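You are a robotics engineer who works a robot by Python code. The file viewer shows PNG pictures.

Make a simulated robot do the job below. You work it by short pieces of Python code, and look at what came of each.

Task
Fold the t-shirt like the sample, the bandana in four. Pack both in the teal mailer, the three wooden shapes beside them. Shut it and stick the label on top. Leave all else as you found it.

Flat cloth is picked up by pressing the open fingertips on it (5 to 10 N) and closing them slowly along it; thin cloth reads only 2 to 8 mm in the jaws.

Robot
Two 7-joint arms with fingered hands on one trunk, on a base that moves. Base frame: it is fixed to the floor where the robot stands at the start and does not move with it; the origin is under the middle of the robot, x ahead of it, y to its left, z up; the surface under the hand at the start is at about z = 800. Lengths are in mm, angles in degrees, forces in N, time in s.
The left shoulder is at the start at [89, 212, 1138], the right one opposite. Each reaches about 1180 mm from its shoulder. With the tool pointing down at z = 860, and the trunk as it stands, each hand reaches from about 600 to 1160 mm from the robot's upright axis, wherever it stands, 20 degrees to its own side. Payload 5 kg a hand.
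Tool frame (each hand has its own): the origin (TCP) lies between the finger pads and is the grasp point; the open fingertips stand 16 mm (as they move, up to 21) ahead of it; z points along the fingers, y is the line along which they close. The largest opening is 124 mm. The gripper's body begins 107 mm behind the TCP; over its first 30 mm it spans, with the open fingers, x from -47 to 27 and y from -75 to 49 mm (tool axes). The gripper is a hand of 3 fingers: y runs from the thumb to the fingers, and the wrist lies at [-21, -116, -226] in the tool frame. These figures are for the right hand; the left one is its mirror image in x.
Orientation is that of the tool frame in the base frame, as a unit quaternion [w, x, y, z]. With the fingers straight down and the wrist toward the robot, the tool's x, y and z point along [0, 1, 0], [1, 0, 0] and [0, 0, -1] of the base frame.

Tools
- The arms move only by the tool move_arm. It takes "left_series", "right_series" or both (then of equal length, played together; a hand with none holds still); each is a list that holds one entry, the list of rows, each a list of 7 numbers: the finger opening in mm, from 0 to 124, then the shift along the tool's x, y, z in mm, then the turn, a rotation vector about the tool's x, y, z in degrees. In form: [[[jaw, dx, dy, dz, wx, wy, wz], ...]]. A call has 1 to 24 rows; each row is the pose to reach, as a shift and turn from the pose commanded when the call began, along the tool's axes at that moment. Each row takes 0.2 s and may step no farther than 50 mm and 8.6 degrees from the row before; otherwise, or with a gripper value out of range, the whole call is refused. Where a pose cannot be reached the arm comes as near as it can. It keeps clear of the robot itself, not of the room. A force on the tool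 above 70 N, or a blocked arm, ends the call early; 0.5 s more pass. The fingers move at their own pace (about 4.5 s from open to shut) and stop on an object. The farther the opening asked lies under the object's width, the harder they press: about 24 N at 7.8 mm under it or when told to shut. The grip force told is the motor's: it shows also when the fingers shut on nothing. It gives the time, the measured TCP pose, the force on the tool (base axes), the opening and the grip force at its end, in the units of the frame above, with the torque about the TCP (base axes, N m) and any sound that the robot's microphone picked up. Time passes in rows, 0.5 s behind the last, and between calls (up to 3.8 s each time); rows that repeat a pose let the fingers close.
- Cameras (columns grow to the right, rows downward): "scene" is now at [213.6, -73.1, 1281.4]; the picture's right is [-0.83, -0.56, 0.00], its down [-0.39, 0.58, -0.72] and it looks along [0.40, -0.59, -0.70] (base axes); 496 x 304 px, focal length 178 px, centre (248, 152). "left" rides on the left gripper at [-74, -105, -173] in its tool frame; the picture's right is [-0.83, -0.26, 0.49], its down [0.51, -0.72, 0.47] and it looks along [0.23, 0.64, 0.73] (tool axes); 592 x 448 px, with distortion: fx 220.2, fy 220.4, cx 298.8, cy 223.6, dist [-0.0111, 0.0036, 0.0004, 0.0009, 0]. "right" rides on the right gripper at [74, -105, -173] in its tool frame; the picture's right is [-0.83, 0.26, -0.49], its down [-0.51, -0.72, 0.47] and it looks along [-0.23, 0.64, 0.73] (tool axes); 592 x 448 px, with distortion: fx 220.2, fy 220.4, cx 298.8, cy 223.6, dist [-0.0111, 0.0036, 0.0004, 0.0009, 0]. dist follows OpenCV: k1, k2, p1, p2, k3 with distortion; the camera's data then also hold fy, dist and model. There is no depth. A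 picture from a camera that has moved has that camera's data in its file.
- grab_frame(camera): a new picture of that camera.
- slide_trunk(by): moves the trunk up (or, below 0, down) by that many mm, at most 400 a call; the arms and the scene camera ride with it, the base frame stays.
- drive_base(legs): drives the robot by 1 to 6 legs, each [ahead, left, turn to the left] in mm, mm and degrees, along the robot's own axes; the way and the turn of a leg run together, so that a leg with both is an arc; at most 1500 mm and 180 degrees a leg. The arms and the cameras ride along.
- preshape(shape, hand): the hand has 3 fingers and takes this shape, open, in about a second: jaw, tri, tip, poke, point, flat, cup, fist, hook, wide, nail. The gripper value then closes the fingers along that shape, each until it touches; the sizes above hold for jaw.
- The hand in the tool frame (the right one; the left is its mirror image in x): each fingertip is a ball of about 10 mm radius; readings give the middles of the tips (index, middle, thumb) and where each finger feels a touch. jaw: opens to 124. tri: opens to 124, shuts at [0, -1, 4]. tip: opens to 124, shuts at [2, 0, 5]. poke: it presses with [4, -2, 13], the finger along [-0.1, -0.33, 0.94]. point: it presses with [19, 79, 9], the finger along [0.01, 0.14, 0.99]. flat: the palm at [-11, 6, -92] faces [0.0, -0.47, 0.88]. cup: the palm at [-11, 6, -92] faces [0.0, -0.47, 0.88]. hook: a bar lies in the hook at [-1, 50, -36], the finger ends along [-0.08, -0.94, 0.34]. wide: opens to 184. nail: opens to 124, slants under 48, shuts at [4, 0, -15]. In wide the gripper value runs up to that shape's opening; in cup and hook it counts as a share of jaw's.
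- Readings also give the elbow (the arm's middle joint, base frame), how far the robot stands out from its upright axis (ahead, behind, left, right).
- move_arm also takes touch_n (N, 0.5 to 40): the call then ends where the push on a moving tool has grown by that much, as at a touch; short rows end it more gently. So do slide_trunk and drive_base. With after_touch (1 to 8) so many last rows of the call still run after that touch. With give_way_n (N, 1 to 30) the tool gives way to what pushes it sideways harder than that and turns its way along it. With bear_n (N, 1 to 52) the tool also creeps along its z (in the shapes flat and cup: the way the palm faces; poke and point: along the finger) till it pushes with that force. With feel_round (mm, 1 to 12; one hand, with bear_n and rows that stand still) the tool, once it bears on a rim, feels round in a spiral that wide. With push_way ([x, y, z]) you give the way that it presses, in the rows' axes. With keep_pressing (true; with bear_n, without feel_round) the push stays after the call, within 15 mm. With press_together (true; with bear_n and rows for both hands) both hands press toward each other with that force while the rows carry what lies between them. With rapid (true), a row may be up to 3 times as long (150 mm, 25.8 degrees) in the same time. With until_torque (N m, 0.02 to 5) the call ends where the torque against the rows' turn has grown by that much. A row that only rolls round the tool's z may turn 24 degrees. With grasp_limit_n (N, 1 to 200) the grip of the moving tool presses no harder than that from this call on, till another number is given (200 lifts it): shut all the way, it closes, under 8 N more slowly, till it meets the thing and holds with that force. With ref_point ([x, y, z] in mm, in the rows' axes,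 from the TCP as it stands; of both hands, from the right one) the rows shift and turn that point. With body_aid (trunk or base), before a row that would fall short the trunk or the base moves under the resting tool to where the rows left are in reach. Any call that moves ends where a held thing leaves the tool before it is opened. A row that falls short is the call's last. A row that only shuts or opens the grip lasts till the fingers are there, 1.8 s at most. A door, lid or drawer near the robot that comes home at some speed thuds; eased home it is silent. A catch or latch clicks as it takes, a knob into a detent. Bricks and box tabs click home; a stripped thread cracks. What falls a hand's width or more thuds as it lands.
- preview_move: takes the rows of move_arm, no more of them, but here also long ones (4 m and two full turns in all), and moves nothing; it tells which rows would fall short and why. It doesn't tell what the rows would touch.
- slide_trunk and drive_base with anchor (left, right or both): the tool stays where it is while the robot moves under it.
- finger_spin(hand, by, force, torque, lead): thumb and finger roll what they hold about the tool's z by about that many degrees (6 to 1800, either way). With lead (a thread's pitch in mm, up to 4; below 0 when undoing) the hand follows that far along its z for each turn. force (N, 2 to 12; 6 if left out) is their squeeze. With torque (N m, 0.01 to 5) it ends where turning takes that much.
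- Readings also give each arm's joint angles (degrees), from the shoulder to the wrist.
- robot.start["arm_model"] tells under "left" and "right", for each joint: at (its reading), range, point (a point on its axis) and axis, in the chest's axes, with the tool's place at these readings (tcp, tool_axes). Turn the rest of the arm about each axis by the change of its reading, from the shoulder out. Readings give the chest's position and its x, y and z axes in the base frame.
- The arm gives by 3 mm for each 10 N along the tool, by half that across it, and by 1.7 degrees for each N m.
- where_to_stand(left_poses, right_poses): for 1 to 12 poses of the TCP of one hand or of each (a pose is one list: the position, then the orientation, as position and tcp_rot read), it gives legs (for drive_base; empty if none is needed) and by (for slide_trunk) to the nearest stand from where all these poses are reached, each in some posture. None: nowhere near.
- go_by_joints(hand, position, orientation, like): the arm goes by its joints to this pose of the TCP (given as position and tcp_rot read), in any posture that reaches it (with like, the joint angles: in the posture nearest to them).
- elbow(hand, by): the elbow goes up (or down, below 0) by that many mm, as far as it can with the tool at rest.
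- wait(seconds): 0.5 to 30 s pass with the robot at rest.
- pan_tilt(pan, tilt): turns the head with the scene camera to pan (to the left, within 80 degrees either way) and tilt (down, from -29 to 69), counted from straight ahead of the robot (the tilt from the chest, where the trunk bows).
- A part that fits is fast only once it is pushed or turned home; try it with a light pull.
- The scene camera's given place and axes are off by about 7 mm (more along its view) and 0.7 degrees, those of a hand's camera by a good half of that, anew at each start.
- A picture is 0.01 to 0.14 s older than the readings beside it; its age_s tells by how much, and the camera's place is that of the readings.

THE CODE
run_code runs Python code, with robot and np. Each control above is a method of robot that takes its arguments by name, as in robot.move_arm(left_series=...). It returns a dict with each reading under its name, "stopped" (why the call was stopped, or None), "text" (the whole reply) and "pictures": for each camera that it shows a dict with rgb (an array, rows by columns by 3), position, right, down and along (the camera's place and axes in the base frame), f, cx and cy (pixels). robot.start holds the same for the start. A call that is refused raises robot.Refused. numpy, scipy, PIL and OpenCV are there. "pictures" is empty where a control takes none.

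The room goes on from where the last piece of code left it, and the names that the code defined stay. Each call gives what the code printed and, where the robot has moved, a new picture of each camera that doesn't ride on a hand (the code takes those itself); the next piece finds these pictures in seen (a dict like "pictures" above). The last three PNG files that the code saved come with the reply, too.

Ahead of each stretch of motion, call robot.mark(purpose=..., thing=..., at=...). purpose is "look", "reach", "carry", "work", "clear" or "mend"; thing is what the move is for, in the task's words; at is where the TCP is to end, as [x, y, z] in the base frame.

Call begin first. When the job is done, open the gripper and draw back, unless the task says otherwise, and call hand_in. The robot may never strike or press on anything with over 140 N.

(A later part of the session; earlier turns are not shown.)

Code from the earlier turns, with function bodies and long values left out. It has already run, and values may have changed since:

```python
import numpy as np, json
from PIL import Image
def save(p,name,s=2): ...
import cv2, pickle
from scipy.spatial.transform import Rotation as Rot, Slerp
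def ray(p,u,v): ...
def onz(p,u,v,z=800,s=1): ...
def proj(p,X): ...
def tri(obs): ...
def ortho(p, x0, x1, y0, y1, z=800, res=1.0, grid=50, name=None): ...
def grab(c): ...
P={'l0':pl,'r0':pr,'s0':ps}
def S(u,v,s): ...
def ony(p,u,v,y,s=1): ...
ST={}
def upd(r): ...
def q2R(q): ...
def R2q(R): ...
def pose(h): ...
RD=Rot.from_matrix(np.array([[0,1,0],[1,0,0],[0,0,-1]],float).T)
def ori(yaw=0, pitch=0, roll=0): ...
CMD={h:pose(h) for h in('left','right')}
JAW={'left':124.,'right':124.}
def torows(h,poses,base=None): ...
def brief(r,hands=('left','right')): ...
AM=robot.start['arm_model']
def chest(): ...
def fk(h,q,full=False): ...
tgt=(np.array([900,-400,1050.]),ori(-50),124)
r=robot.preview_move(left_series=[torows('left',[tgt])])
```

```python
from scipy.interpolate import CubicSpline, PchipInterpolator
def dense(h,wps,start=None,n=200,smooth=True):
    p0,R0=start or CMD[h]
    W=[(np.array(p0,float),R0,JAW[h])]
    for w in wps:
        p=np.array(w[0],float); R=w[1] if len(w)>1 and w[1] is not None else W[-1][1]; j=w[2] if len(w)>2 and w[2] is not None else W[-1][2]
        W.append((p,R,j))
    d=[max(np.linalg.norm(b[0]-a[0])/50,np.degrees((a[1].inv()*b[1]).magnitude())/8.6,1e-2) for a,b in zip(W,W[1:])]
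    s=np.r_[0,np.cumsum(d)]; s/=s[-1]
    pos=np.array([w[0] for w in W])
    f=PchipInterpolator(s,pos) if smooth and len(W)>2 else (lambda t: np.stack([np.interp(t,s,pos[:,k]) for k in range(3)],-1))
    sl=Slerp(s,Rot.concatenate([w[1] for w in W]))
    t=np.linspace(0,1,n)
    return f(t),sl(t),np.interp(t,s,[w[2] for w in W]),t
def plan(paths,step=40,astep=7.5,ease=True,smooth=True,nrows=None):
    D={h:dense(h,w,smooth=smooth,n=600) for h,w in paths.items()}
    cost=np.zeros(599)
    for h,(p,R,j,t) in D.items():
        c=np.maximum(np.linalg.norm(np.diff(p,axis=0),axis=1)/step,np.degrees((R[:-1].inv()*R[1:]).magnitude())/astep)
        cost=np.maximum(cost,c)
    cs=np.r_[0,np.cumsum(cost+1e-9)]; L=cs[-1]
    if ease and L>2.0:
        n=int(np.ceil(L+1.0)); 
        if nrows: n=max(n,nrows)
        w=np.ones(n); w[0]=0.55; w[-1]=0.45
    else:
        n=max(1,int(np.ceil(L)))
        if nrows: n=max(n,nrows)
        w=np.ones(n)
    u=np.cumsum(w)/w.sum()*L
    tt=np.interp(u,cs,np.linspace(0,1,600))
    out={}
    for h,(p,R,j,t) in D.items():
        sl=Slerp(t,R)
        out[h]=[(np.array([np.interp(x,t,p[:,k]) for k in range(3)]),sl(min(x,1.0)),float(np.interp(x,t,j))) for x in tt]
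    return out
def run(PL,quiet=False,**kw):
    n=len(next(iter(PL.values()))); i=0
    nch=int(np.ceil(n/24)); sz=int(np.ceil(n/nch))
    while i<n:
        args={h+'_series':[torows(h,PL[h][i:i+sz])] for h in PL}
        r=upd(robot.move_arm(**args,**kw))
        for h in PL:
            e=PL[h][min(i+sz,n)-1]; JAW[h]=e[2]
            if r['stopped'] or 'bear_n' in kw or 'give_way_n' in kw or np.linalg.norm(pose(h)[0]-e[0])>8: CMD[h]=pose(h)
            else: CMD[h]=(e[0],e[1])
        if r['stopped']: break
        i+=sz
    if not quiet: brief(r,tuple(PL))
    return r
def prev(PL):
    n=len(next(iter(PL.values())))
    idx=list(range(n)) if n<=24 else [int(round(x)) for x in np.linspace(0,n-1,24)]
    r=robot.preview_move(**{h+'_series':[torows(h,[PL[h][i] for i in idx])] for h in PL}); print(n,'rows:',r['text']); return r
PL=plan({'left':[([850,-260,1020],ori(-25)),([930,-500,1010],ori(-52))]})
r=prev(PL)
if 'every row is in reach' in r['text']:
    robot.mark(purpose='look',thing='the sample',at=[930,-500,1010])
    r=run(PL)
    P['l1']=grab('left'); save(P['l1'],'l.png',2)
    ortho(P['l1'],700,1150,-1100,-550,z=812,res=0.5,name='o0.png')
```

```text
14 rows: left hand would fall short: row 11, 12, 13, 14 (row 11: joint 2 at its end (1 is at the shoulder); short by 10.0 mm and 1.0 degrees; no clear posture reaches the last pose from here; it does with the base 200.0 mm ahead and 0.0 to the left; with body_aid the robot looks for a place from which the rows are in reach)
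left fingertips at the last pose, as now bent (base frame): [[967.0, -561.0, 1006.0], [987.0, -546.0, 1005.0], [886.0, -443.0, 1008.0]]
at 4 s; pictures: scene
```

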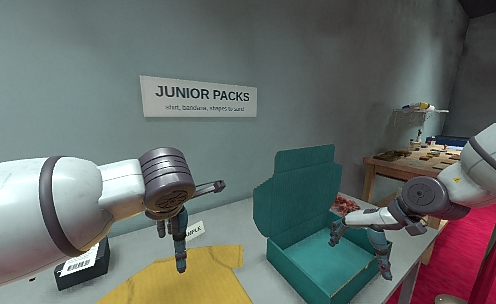

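```python
for p,yaw,pit in [([920,-480,1000],-60,0),([930,-460,1000],-52,0),([930,-500,1000],-70,0),([950,-520,1020],-65,12),([900,-500,1000],-70,0),([920,-540,1000],-80,5)]:
    R=ori(yaw,pit)
    PL=plan({'left':[([850,-260,1020],ori(yaw/2,pit/2)),(p,R)]})
    print(p,yaw,pit,'cam',np.array(p)+R.apply([-74,-105,-173])); r=prev(PL)
```

```text
[920, -480, 1000] -60 0 cam [ 803.4 -426.1 1173. ]
13 rows: left hand would fall short: row 11, 12, 13 (row 11: joint 2 at its end (1 is at the shoulder); short by 26.0 mm and 3.0 degrees; no clear posture reaches the last pose from here; it does with the base 200.0 mm ahead and 0.0 to the left; with body_aid the robot looks for a place from which the rows are in reach)
left fingertips at the last pose, as now bent (base frame): [[948.0, -546.0, 996.0], [970.0, -534.0, 995.0], [884.0, -417.0, 998.0]]
[930, -460, 1000] -52 0 cam [ 807.  -422.8 1173. ]
13 rows: left hand would fall short: row 11, 12, 13 (row 11: joint 2 at its end (1 is at the shoulder); short by 12.0 mm and 1.0 degrees; no clear posture reaches the last pose from here; it does with the base 200.0 mm ahead and 0.0 to the left; with body_aid the robot looks for a place from which the rows are in reach)
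left fingertips at the last pose, as now bent (base frame): [[967.0, -521.0, 996.0], [987.0, -506.0, 995.0], [886.0, -403.0, 998.0]]
[930, -500, 1000] -70 0 cam [ 824.6 -426.6 1173. ]
14 rows: left hand would fall short: row 11, 12, 13, 14 (row 11: joint 2 at its end (1 is at the shoulder); short by 20.0 mm and 3.0 degrees; no clear posture reaches the last pose from here; it does with the base 141.0 mm ahead and -141.0 to the left; with body_aid the robot looks for a place from which the rows are in reach)
left fingertips at the last pose, as now bent (base frame): [[946.0, -569.0, 996.0], [970.0, -562.0, 995.0], [906.0, -432.0, 998.0]]
[950, -520, 1020] -65 12 cam [ 824.3 -425.6 1167.4]
14 rows: left hand would fall short: row 12, 13, 14 (row 12: joint 2 at its end (1 is at the shoulder); short by 40.0 mm and 4.0 degrees; no clear posture reaches the last pose from here; it does with the base 200.0 mm ahead and 0.0 to the left; with body_aid the robot looks for a place from which the rows are in reach)
left fingertips at the last pose, as now bent (base frame): [[972.0, -587.0, 1031.0], [995.0, -578.0, 1031.0], [921.0, -456.0, 1003.0]]
[900, -500, 1000] -70 0 cam [ 794.6 -426.6 1173. ]
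14 rows: left hand would fall short: row 11, 12, 13, 14 (row 11: joint 2 at its end (1 is at the shoulder); short by 4.0 mm and 0.0 degrees; no clear posture reaches the last pose from here; it does with the base 200.0 mm ahead and 0.0 to the left; with body_aid the robot looks for a place from which the rows are in reach)
left fingertips at the last pose, as now bent (base frame): [[916.0, -569.0, 996.0], [940.0, -562.0, 995.0], [876.0, -432.0, 998.0]]
[920, -540, 1000] -80 5 cam [ 826.3 -435.  1163.2]
15 rows: left hand would fall short: row 11, 12, 13, 14, 15 (row 11: joint 2 at its end (1 is at the shoulder); short by 6.0 mm and 1.0 degrees; no clear posture reaches the last pose from here; it does with the base 141.0 mm ahead and -141.0 to the left; with body_aid the robot looks for a place from which the rows are in reach)
left fingertips at the last pose, as now bent (base frame): [[924.0, -611.0, 1002.0], [949.0, -608.0, 1002.0], [908.0, -469.0, 992.0]]
at 4 s; pictures: scene
```

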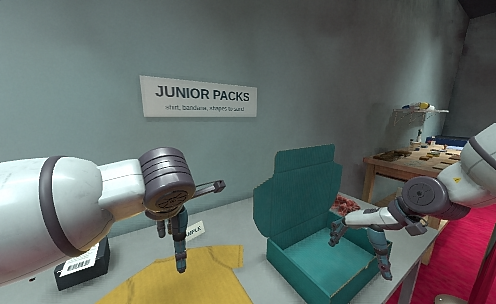

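```python
print('stanchion',onz(P['s0'],1035,440,0,3),onz(P['s0'],990,430,0,3),'leg',onz(P['s0'],905,525,0,3),'bench leg',onz(P['s0'],985,362,0,3),'ladder',onz(P['s0'],1305,335,0,3))
def sync():
    for h in('left','right'): CMD[h]=pose(h)
robot.mark(purpose='look',thing='the sample',at=[900,-540,1000])
r=upd(robot.drive_base(legs=[[0,-130,0]])); brief(r); sync(); print(r['robot x, y, heading'])
PL=plan({'left':[([860,-330,1015],ori(-25)),([915,-540,1000],ori(-55))]})
r=prev(PL)
if 'every row is in reach' in r['text']:
    r=run(PL)
    P['l1']=grab('left'); save(P['l1'],'l.png',2)
    ortho(P['l1'],700,1150,-1100,-550,z=812,res=0.5,name='o0.png')
```

```text
stanchion [  146.4 -1807.5     0. ] [  294.  -1772.2     0. ] leg [  381.7 -1187.1     0. ] bench leg [  435.9 -2195.9     0. ] ladder [ -687.7 -3212.4     0. ]
t 5.5 stopped: None
  left [670.7, -240.1, 1004.4] F [0.2, 0.0, 0.0] open 123.8 grip 0.1 J [127.2, 20.6, -82.1, 113.6, 59.9, -98.0, 88.9] elb [547.9, 219.2, 1172.0]
  right [416.2, -680.4, 942.4] F [0.0, 0.0, 0.3] open 123.8 grip 0.0 J [50.9, 142.5, -55.7, 134.6, -32.6, 5.1, 149.1] elb [1.0, -655.0, 1489.1]
[0.6, -128.2, 0.0]
12 rows: left hand would fall short: row 11, 12 (row 11: joint 2 at its end (1 is at the shoulder); short by 7.0 mm and 1.0 degrees; no clear posture reaches the last pose from here; it does with the base 100.0 mm ahead and 0.0 to the left; it does with the tool turned by [-5.0, -30.0, 0.0] degrees about the base axes; with body_aid the robot looks for a place from which the rows are in reach)
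left fingertips at the last pose, as now bent (base frame): [[948.0, -604.0, 996.0], [969.0, -591.0, 995.0], [873.0, -482.0, 998.0]]
at 5 s; pictures: scene
```

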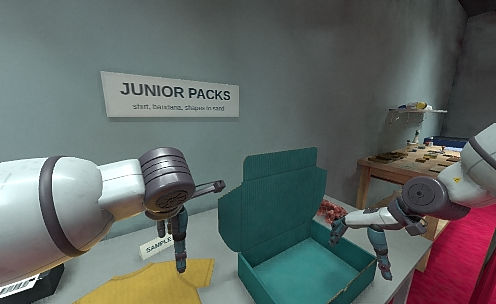

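```python
P['s3']=seen['scene']
PL=plan({'left':[([855,-330,1010],ori(-27)),([895,-530,990],ori(-60))]})
r=prev(PL)
if 'every row is in reach' not in r['text']:
    PL=plan({'left':[([855,-330,1010],ori(-27)),([890,-505,990],ori(-60))]}); r=prev(PL)
if 'every row is in reach' in r['text']:
    r=run(PL)
    def grabavg(c,n=4):
        ps=[grab(c) for _ in range(n)]; p=dict(ps[-1]); p['rgb']=np.mean([x['rgb'].astype(float) for x in ps],0).round().astype(np.uint8); return p
    P['l1']=grabavg('left'); save(P['l1'],'l.png',2)
    ortho(P['l1'],700,1150,-1100,-550,z=812,res=0.5,name='o0.png')
```

```text
12 rows: every row is in reach
left fingertips at the last pose, as now bent (base frame): [[922.0, -597.0, 986.0], [944.0, -585.0, 985.0], [859.0, -469.0, 988.0]]
t 9.1 stopped: None
  left [893.7, -531.0, 989.2] F [0.3, -0.3, -0.2] open 123.8 grip 0.1 J [129.9, -23.5, -91.0, 20.3, 106.1, -58.6, -18.8] elb [512.0, -141.1, 1179.9]
  > left joints allow a turn about the tool's z of: [0.0, -40.0]
at 9 s; pictures: scene, l.png, o0.png
```

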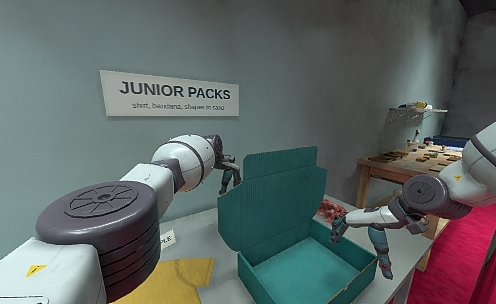

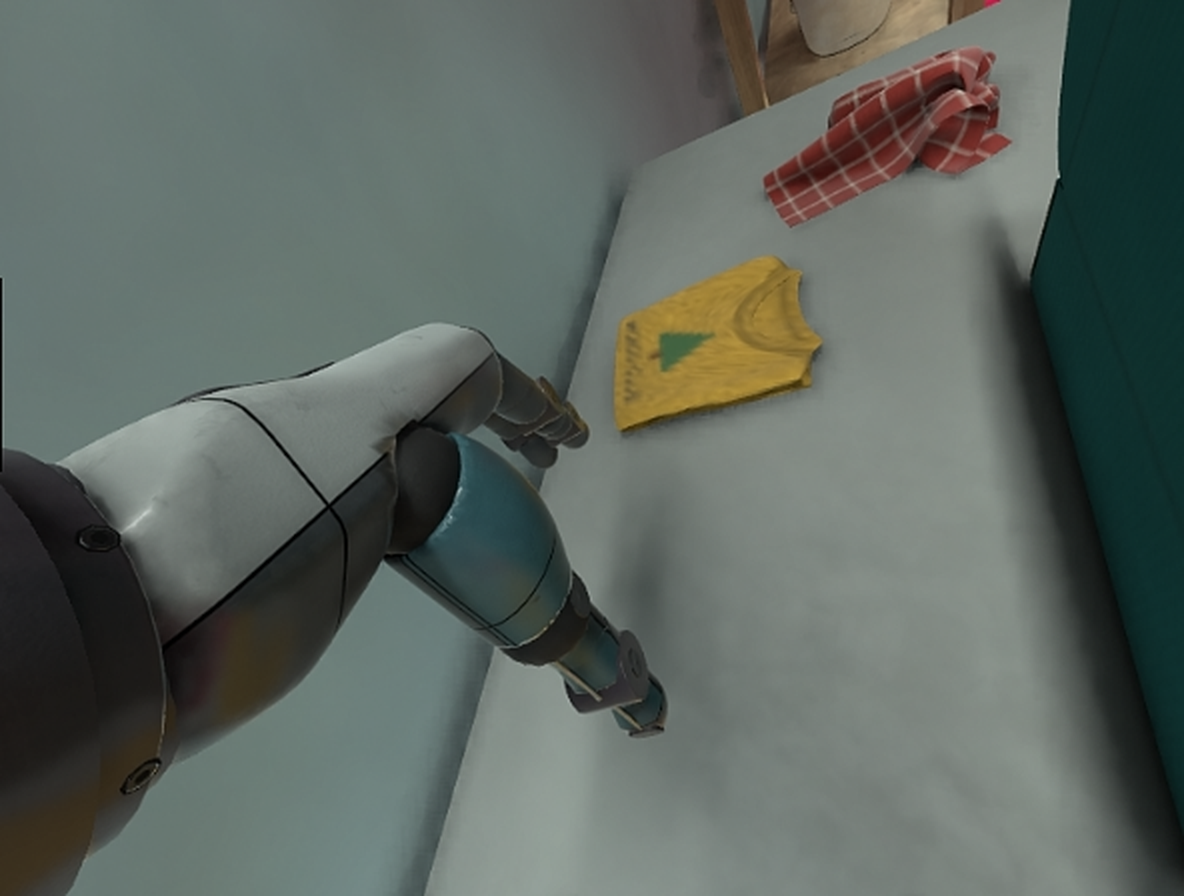

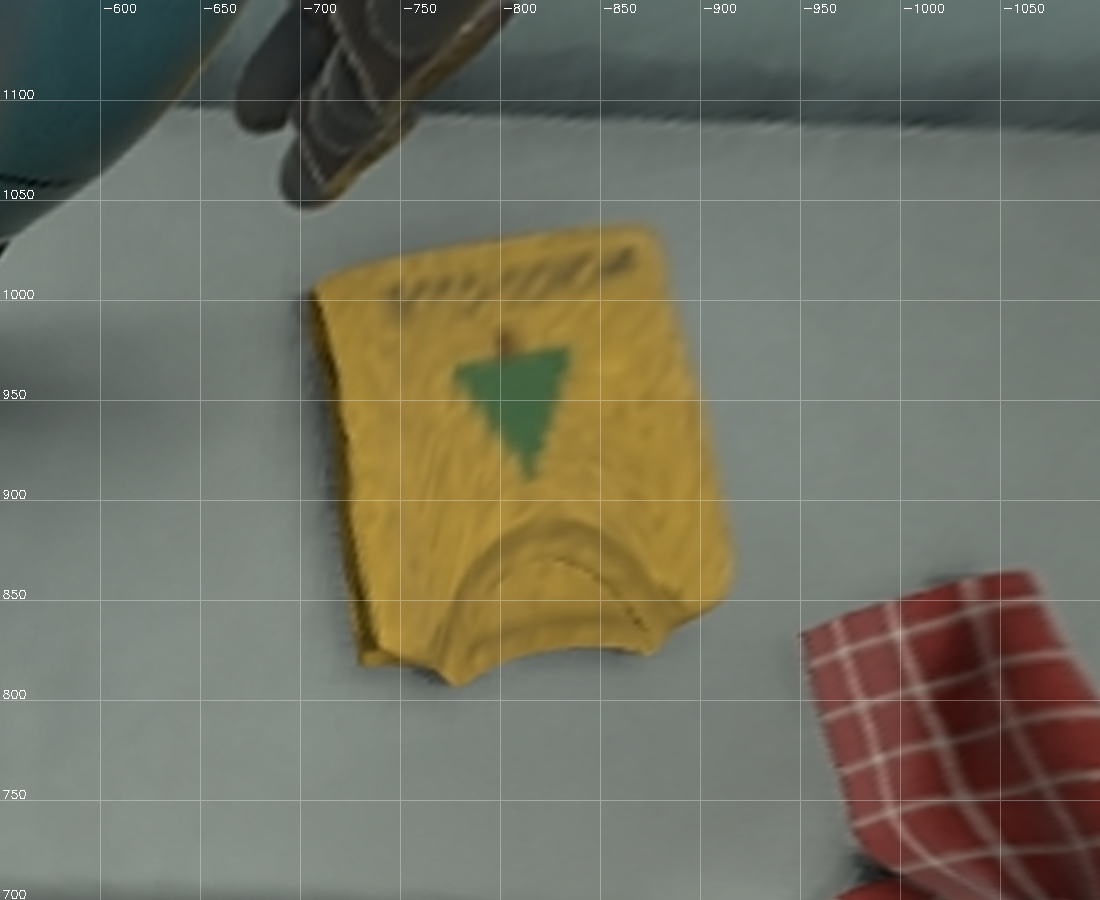

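```python
def crop(p,u0,v0,u1,v1,s,name,gain=1.0,gamma=1.0):
    a=p['rgb'][v0:v1,u0:u1].astype(float)/255
    a=np.clip((a**gamma)*gain,0,1)
    im=Image.fromarray((a*255).astype(np.uint8)); im=im.resize((im.width*s,im.height*s),Image.BICUBIC); im.save(name)
crop(P['l1'],295,118,425,228,9,'a.png',1.3)
crop(P['l1'],370,10,520,125,8,'b.png',1.3)
ortho(P['l1'],400,950,-1300,-800,z=805,res=0.5,name='o0.png')
```

```text
at 9 s; pictures: a.png, b.png, o0.png
```

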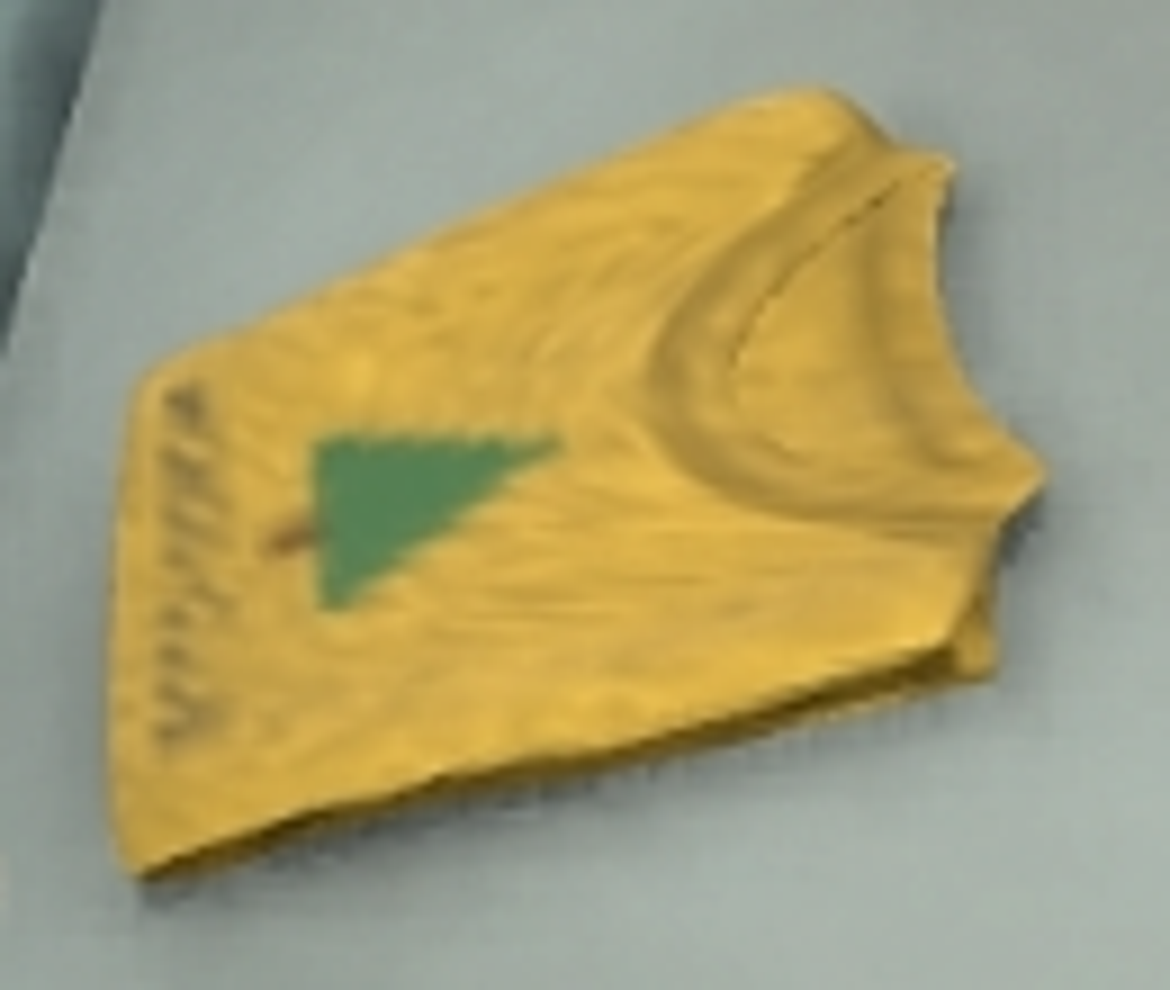

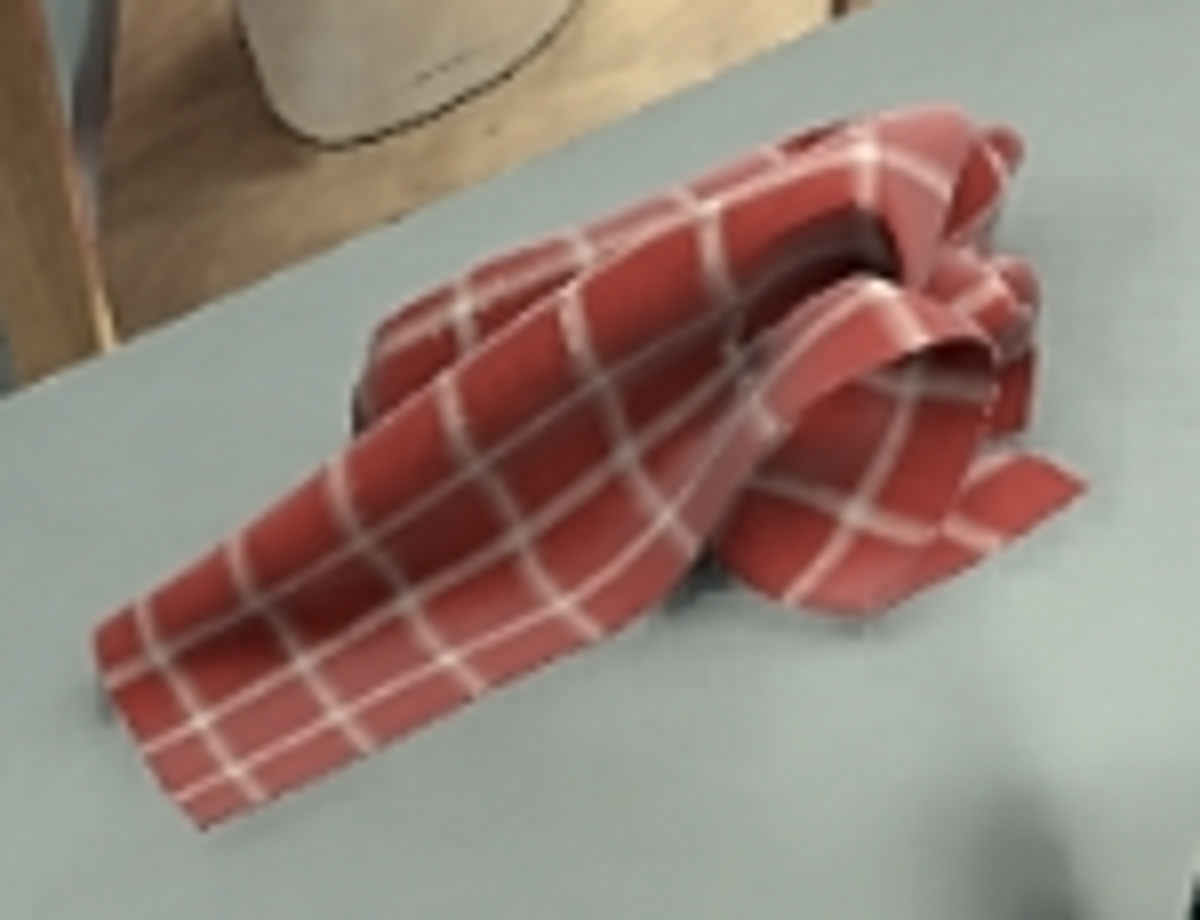

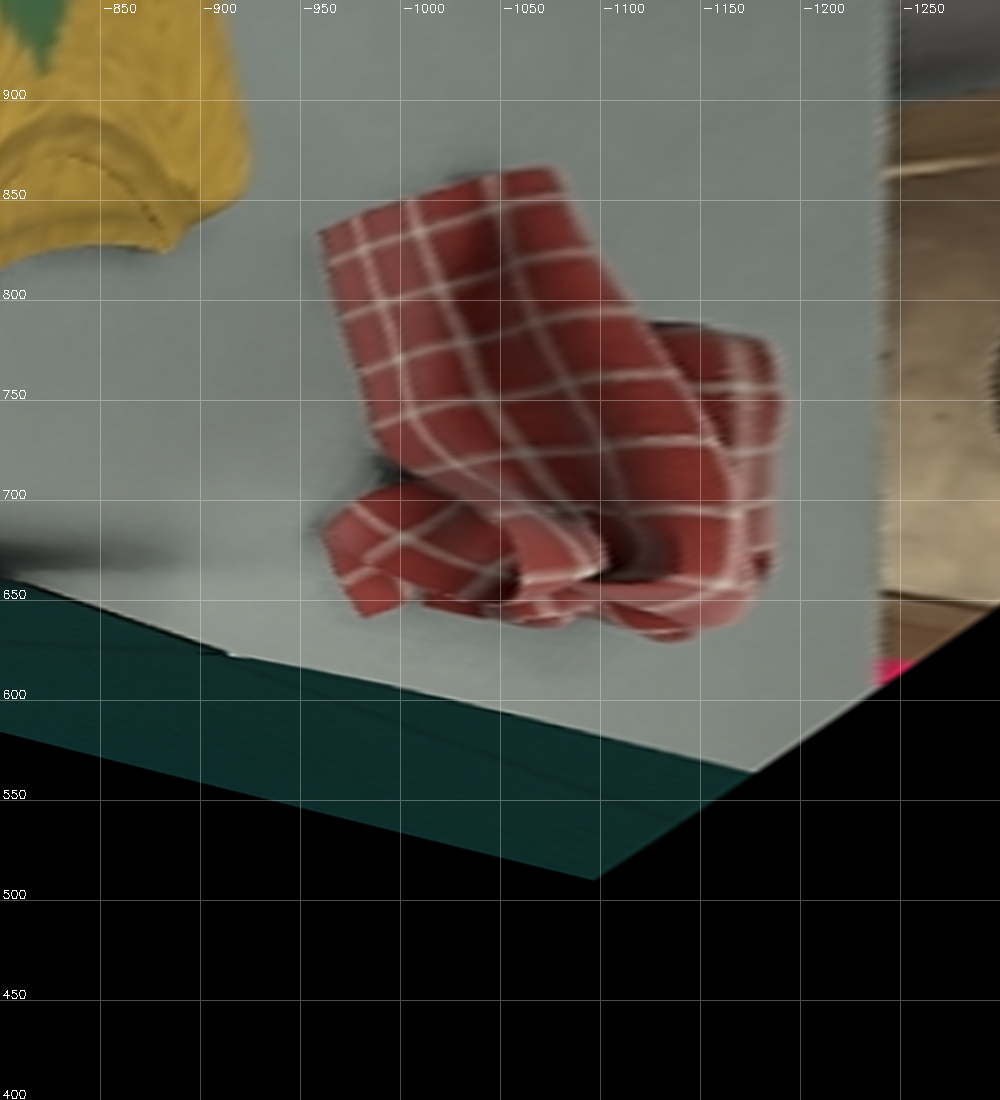

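```python
from scipy.optimize import least_squares
def yellow(p):
    a=p['rgb'].astype(np.float32); return ((a[...,0]+a[...,1])/2-a[...,2])/(a.sum(2)/3+20)
def contour(p,f=yellow,th=0.33,up=4,minlen=60):
    m=cv2.resize(f(p),None,fx=up,fy=up,interpolation=cv2.INTER_CUBIC)
    cs,_=cv2.findContours((m>th).astype(np.uint8),cv2.RETR_EXTERNAL,cv2.CHAIN_APPROX_NONE)
    c=max(cs,key=cv2.contourArea)[:,0,:].astype(float); c=(c+0.5)/up-0.5
    H,W=p['rgb'].shape[:2]
    return c[(c[:,0]>1)&(c[:,0]<W-2)&(c[:,1]>1)&(c[:,1]<H-2)]
def corr(p,e):
    q=dict(p); M=np.array([p['right'],p['down'],p['along']],float).T
    U,_,Vt=np.linalg.svd(M); M=U@Vt
    q['position']=np.array(p['position'],float)+M@e[:3]
    M2=M@Rot.from_rotvec(e[3:6],degrees=True).as_matrix()
    q['right'],q['down'],q['along']=M2.T
    return q
def normc(p,uv):
    uv=np.array(uv,float).reshape(-1,2)
    if p.get('dist') is not None:
        K=np.array([[p['f'],0,p['cx']],[0,p.get('fy',p['f']),p['cy']],[0,0,1]])
        return cv2.undistortPoints(uv[:,None,:],K,np.array(p['dist'],float))[:,0]
    return (uv-[p['cx'],p['cy']])/p['f']
def back(p,xy,z):
    d=xy[:,:1]*np.array(p['right'])+xy[:,1:]*np.array(p['down'])+np.array(p['along'])
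    o=np.array(p['position'],float); return o+d*((z-o[2])/d[:,2:])
V0=np.array([[453,36],[438,-287],[700,-297],[690,-334],[777,-391],[852,-277],[892,-190],[896,-85],[862,5],[800,120],[708,70],[715,33]],float)
edges=[(0,1),(1,2),(2,3),(3,4),(4,5),(5,6),(7,8),(8,9),(9,10),(10,11),(11,0)]
def segd(X,V):
    D=[];T=[]
    for a,b in edges:
        d=V[b]-V[a];L=np.linalg.norm(d);d=d/L;n=np.array([-d[1],d[0]])
        D.append((X-V[a])@n);T.append((X-V[a])@d/L)
    return np.array(D).T,np.array(T).T
names=['s0','s1','s2','s3','l0','r0']; cam={'s':0,'l':1,'r':2}
C={k:normc(P[k],contour(P[k])[::6]) for k in names}
for k in names: print(k,np.percentile(yellow(P[k]),[5,50,99]).round(2).tolist(),len(C[k]))
x=np.r_[np.zeros(18),V0.ravel(),803]
for it,tol in enumerate([25,14,8,6]):
    asg={}
    for k in names:
        X=back(corr(P[k],x[6*cam[k[0]]:][:6]),C[k],x[-1])[:,:2]; D,T=segd(X,x[18:-1].reshape(-1,2))
        D=np.where((T>0.08)&(T<0.92),np.abs(D),1e3); j=D.argmin(1); ok=D.min(1)<tol; asg[k]=(ok,j[ok])
    def res(x):
        out=[]
        for k in names:
            ok,j=asg[k]; X=back(corr(P[k],x[6*cam[k[0]]:][:6]),C[k][ok],x[-1])[:,:2]; D,T=segd(X,x[18:-1].reshape(-1,2))
            out.append(D[np.arange(len(j)),j]/(8 if k[0]=='s' else 6))
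        pri=np.r_[x[:6]/[4,4,7,.45,.45,.45],x[6:12]/[2.5,2.5,4,.3,.3,.3],x[12:18]/[2.5,2.5,4,.3,.3,.3],(x[18:-1]-V0.ravel())/30,(x[-1]-803)/3]
        return np.r_[np.concatenate(out),pri]
    x=least_squares(res,x,loss='soft_l1').x
np.set_printoptions(precision=2)
print(x[:18].reshape(3,6),x[-1]); np.set_printoptions(precision=1)
V=x[18:-1].reshape(-1,2); print(V)
E={'scene':x[:6].copy(),'left':x[6:12].copy(),'right':x[12:18].copy()}
def cal(k): return corr(P[k],E[{'s':'scene','l':'left','r':'right'}[k[0]]])
for k in names:
    ok,j=asg[k]; X=back(cal(k),C[k][ok],x[-1])[:,:2]; D,T=segd(X,V); print(k,ok.sum(),np.std(D[np.arange(len(j)),j]))
crop(P['s3'],205,135,345,304,6,'a.png',1.4,0.8)
crop(P['s0'],165,0,315,175,6,'b.png',1.4,0.8)
crop(P['s2'],240,135,400,304,6,'c.png',1.4,0.8)
```

```text
s0 [-0.26, -0.02, 0.63] 325
s1 [-0.08, -0.03, 0.62] 238
s2 [-0.26, -0.03, 0.62] 168
s3 [-0.27, -0.02, 0.61] 141
l0 [-0.05, 0.01, 0.7] 500
r0 [-0.22, 0.05, 0.66] 932
[[ -5.01  -3.59 -16.28  -0.4   -0.12  -0.71]
 [ -0.07  -1.78  -5.09   0.08   0.02   0.06]
 [ -0.     0.     0.     0.    -0.     0.  ]] 802.4406694087232
[[ 452.6   40. ]
 [ 441.1 -290.4]
 [ 704.4 -299.5]
 [ 689.2 -337.7]
 [ 779.7 -398.3]
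 [ 842.8 -295.3]
 [ 889.6 -188.9]
 [ 890.5  -86.9]
 [ 853.8   15.8]
 [ 799.   123.9]
 [ 705.2   70.2]
 [ 717.6   30.3]]
s0 253 0.7085459505766982
s1 172 0.8910008915856666
s2 105 0.8634433507975531
s3 88 0.9291895245032542
l0 309 0.5098143498142185
numpy/_core/_methods.py:222: RuntimeWarning: Degrees of freedom <= 0 for slice
  ret = _var(a, axis=axis, dtype=dtype, out=out, ddof=ddof,
numpy/_core/_methods.py:180: RuntimeWarning: invalid value encountered in divide
  arrmean = um.true_divide(arrmean, div, out=arrmean,
numpy/_core/_methods.py:214: RuntimeWarning: invalid value encountered in scalar divide
  ret = ret.dtype.type(ret / rcount)
r0 0 nan
at 9 s; pictures: a.png, b.png, c.png
```

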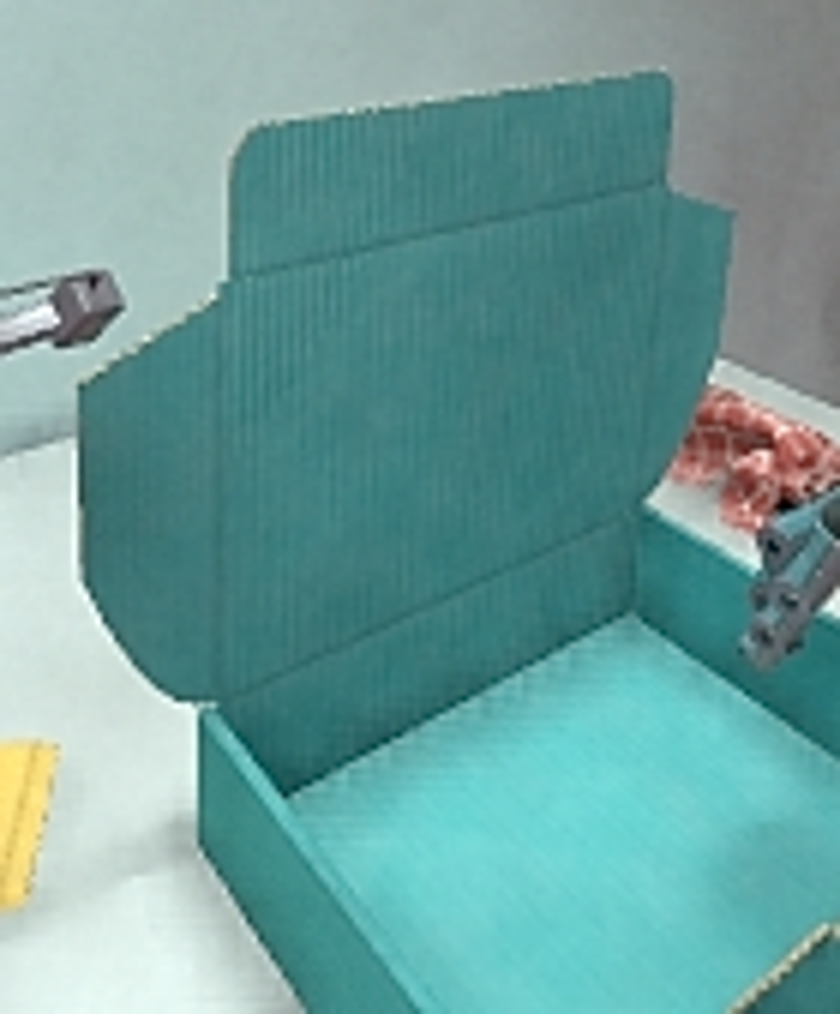

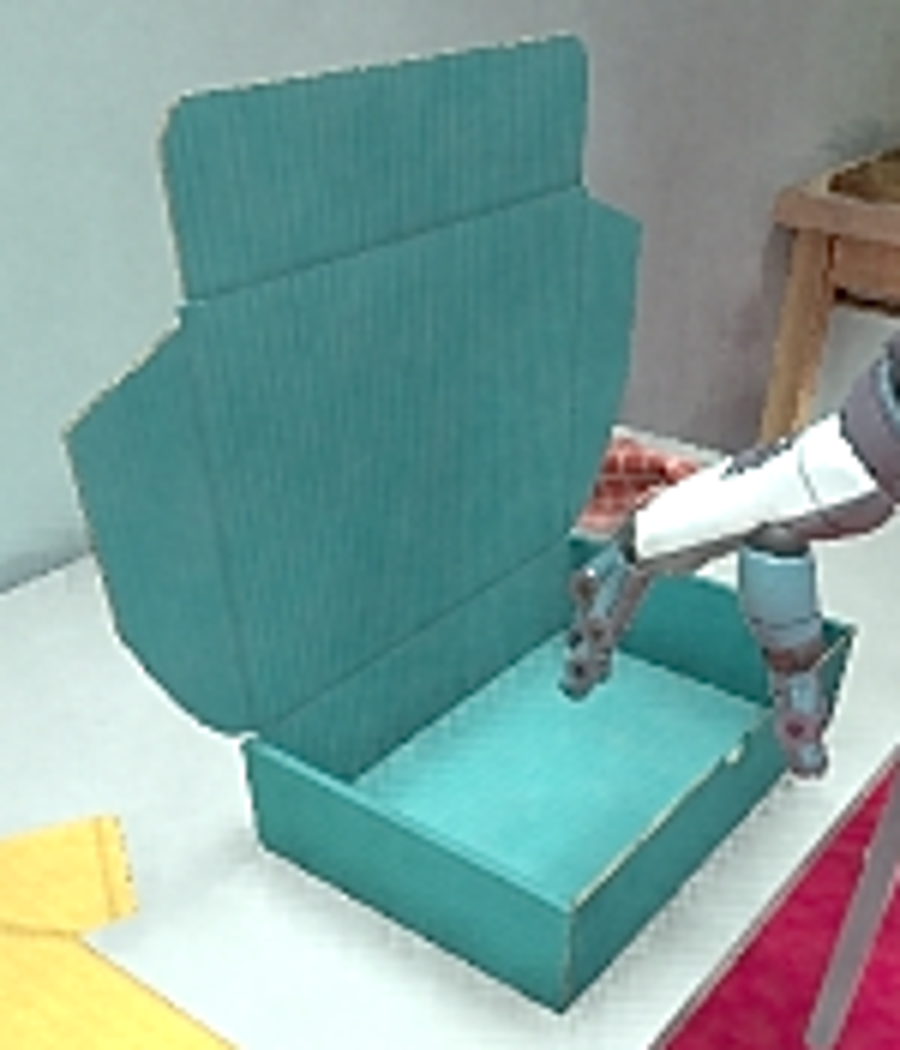

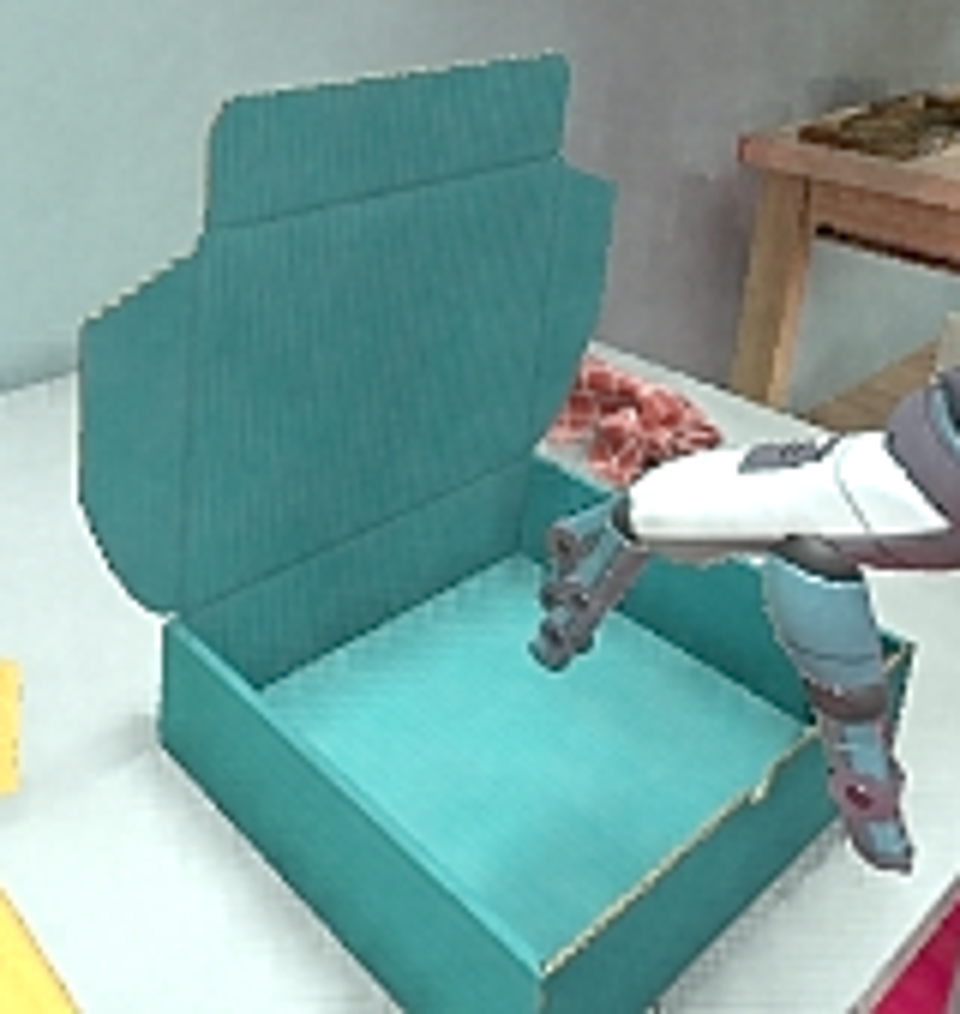

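```python
def yellow(p):
    a=p['rgb'].astype(np.float32); return (np.minimum(a[...,0],a[...,1])-a[...,2])/(a.sum(2)/3+20)
for k in names: print(k,np.percentile(yellow(P[k]),[5,50,99]).round(2).tolist())
C={k:normc(P[k],contour(P[k],yellow,0.26)[::6]) for k in names}
for it,tol in enumerate([14,8,6]):
    asg={}
    for k in names:
        X=back(corr(P[k],x[6*cam[k[0]]:][:6]),C[k],x[-1])[:,:2]; D,T=segd(X,x[18:-1].reshape(-1,2))
        D=np.where((T>0.08)&(T<0.92),np.abs(D),1e3); j=D.argmin(1); ok=D.min(1)<tol; asg[k]=(ok,j[ok])
    x=least_squares(res,x,loss='soft_l1').x
print(x[:18].reshape(3,6).round(2).tolist(),x[-1])
V=x[18:-1].reshape(-1,2); print(V)
E={'scene':x[:6].copy(),'left':x[6:12].copy(),'right':x[12:18].copy()}
for k in names:
    ok,j=asg[k]; X=back(cal(k),C[k][ok],x[-1])[:,:2]; D,T=segd(X,V); print(k,ok.sum(),np.std(D[np.arange(len(j)),j]))
def cp(k,u,v,u0,v0,s): a,b=S(u,v,s); return (cal(k),a+u0,b+v0)
s3=lambda u,v:cp('s3',u,v,205,135,6); s0=lambda u,v:cp('s0',u,v,165,0,6); s2=lambda u,v:cp('s2',u,v,240,135,6); r0=lambda u,v:cp('r0',u,v,0,0,2)
for nm,o in [('wingL top',[s3(78,385),s0(64,436),s2(80,320)]),('wingL low',[s3(82,580),s0(118,637),s2(80,503),r0(510,185)]),('creaseL',[s3(228,282),s0(182,306),s2(205,232)]),('creaseR',[s3(667,182),s0(582,186),s2(561,154)]),('wingR top',[s3(738,213),s0(641,222),s2(615,184)]),('box BL top',[s3(198,710),s0(243,740),s2(164,622),r0(529,251)]),('box FL top',[s0(568,910),s2(541,973),r0(325,461)]),('box FR top',[s0(857,626),s2(915,647),r0(855,756)]),('box FL bot',[s0(562,1013),r0(322,518)]),('inner BR bot',[s3(633,612),s2(520,555)])]:
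    X,e=tri(o); print(nm,X,np.round(e,1))
```

```text
s0 [-0.5, -0.08, 0.56]
s1 [-0.16, -0.07, 0.55]
s2 [-0.53, -0.07, 0.54]
s3 [-0.54, -0.07, 0.53]
l0 [-0.12, -0.02, 0.59]
r0 [-0.49, -0.16, 0.55]
[[-5.25, -3.09, -15.54, -0.48, -0.11, -0.71], [0.3, -0.98, -5.64, 0.11, 0.02, 0.14], [1.25, -2.12, -0.17, 0.08, 0.45, -0.19]] 801.8041824126392
[[ 451.7   40.8]
 [ 440.5 -290.2]
 [ 703.  -299.7]
 [ 687.1 -337.5]
 [ 778.7 -398.9]
 [ 840.8 -298.5]
 [ 889.8 -189. ]
 [ 891.3  -86.7]
 [ 853.2   17.9]
 [ 798.5  124.9]
 [ 703.7   71. ]
 [ 715.    31.2]]
s0 258 0.6360102970731506
s1 173 0.6856645888551194
s2 106 0.8064636908428473
s3 91 0.9452663062532174
l0 311 0.5220585625035069
r0 201 0.529972631114327
wingL top [ 680.7 -374.3 1096.7] [0.8 1.3 1.8]
wingL low [ 714.5 -397.6  945.6] [13.6 17.7 12.  39.5]
creaseL [ 668.5 -452.  1137.1] [0.8 1.4 1.7]
creaseR [ 661.7 -809.9 1133.8] [0.7 1.  0.9]
wingR top [ 663.7 -903.2 1095.2] [1.2 1.  1.4]
box BL top [ 667.4 -433.8  889.6] [1.  1.  0.8 1.8]
box FL top [ 413.9 -423.5  890.4] [0.7 1.4 1.5]
box FR top [ 398.1 -793.4  892.7] [1.4 1.4 0.4]
box FL bot [ 414.2 -423.3  804.3] [0.7 0.7]
inner BR bot [ 663.5 -823.   786.1] [0.6 0.6]
at 9 s; pictures: none, as the robot has not moved
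```

```python
H0=(V[0]+V[1])/2; Cc=(V[6]+V[7])/2
uu=(Cc-H0)/np.linalg.norm(Cc-H0); vv=np.array([-uu[1],uu[0]]); SA=np.degrees(np.arctan2(uu[1],uu[0]))
print(H0,SA,np.stack([(V-H0)@uu,(V-H0)@vv],1))
def sh(u,v,z): return np.r_[H0+uu*u+vv*v,z]
robot.mark(purpose='reach',thing='t-shirt',at=[752,-290,960])
PL=plan({'left':[([900,-290,960],ori(-45),60)]})
r=run(PL)
r=upd(robot.drive_base(legs=[[-150,0,0]])); brief(r); sync(); print(r['robot x, y, heading'])
r=upd(robot.pan_tilt(pan=-5,tilt=42))
P['s4']=grab('scene'); P['l2']=grab('left')
ortho(cal('s4'),350,1000,-600,300,z=802,res=0.8,name='o0.png')
ortho(cal('l2'),550,1000,-600,0,z=802,res=0.6,name='o1.png')
```

```text
[ 446.1 -124.7] -1.693589797502311 [[   0.7  165.6]
 [  -0.7 -165.6]
 [ 261.9 -167.3]
 [ 247.2 -205.6]
 [ 340.5 -264.2]
 [ 399.7 -162. ]
 [ 445.5  -51.2]
 [ 443.9   51.2]
 [ 402.7  154.6]
 [ 344.8  259.9]
 [ 251.7  203.3]
 [ 264.2  163.8]]
t 11.8 stopped: None
  left [900.4, -291.1, 960.6] F [0.1, -0.2, 0.1] open 59.4 grip 0.0 J [131.0, 12.8, -96.4, 70.0, 89.4, -51.9, 14.7] elb [560.1, 155.0, 1196.0]
  > left joints allow a turn about the tool's z of: [70.0, -130.0]
t 13.8 stopped: None
  left [750.9, -290.5, 960.5] F [0.2, -0.2, -0.4] open 59.1 grip 0.1 J [131.0, 12.9, -96.4, 70.1, 89.3, -52.0, 14.8] elb [411.0, 156.0, 1196.1]
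  right [266.8, -680.9, 941.5] F [-0.1, -0.2, 0.1] open 123.8 grip 0.0 J [50.7, 142.6, -55.7, 134.6, -30.3, 4.9, 146.8] elb [-148.0, -654.1, 1490.0]
[-144.2, -128.9, 0.1]
at 15 s; pictures: scene, o0.png, o1.png
```

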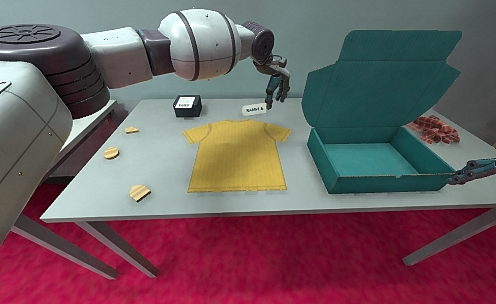

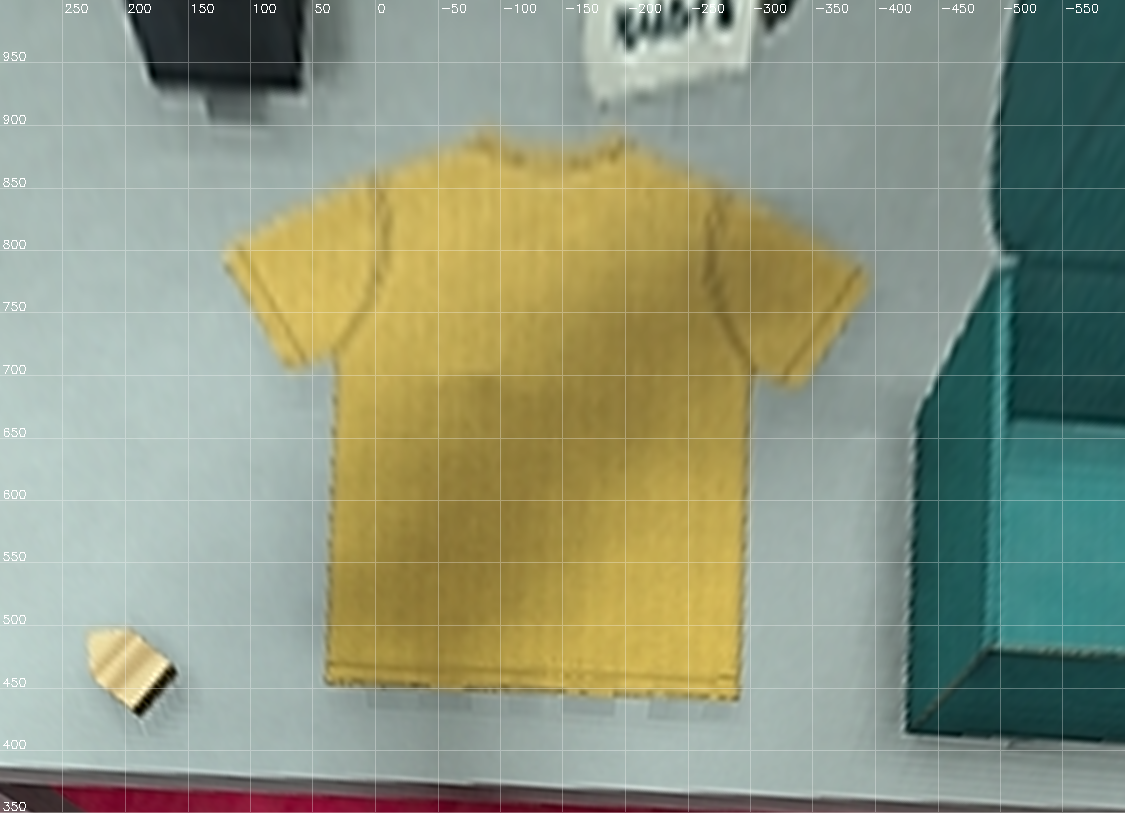

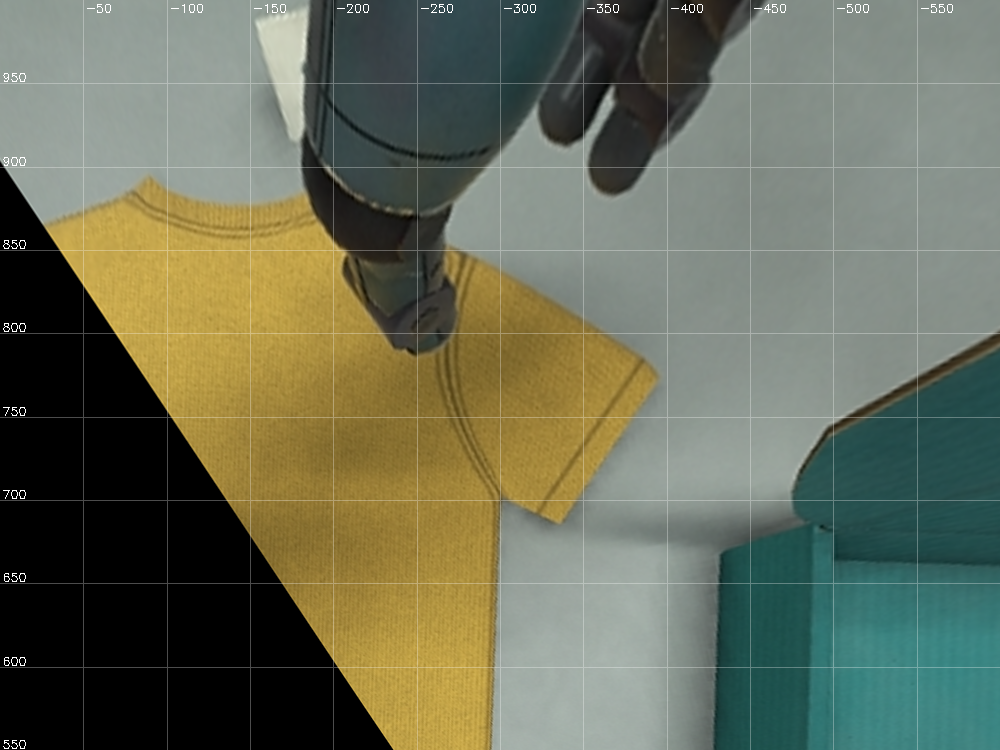

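```python
gL=np.array([751,-357.]); gR=sh(38,-153,0)[:2]
PL=plan({'left':[([751,-305,935],ori(-44),50),([751,-345,880],ori(-42),40),([*gL,832],ori(-42),34)],
         'right':[([400,-420,945],ori(0),70),([468,-300,905],ori(SA),44),([*gR,832],ori(SA),34)]})
r=prev(PL)
if 'every row is in reach' in r['text']:
    robot.mark(purpose='reach',thing='t-shirt',at=[*gL,822])
    r=run(PL); print(r['left_fingertips'],r['right_fingertips'])
    P['l3']=grab('left');P['r3']=grab('right'); save(P['l3'],'l.png'); save(P['r3'],'r.png')
```

```text
14 rows: every row is in reach
left fingertips at the last pose, as now bent (base frame): [[774.0, -390.0, 827.0], [790.0, -373.0, 827.0], [720.0, -330.0, 828.0]]
right fingertips at the last pose, as now bent (base frame): [[550.0, -272.0, 829.0], [551.0, -297.0, 828.0], [407.0, -276.0, 831.0]]
t 18.5 stopped: None
  left [749.8, -357.4, 832.1] F [0.0, -0.2, -0.2] open 36.1 grip 0.2 J [123.3, 4.8, -100.8, 63.5, 81.0, -45.2, 22.9] elb [418.9, 89.2, 1130.0]
  right [478.5, -279.0, 832.7] F [-0.2, 0.0, 0.4] open 36.7 grip 1.7 J [-22.2, 139.2, 37.5, 133.1, 45.6, -56.4, 109.0] elb [267.0, -635.9, 1325.9]
  > left joints allow a turn about the tool's z of: [60.0, -100.0]
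  > right joints allow a turn about the tool's z of: [80.0, -50.0]
[[-7.6, 26.8, 5.0], [15.5, 26.7, 5.4], [0.3, -28.3, 2.6]] [[8.3, 25.9, 4.4], [-14.7, 26.6, 4.3], [1.4, -28.2, 3.2]]
at 19 s; pictures: scene, l.png, r.png
```

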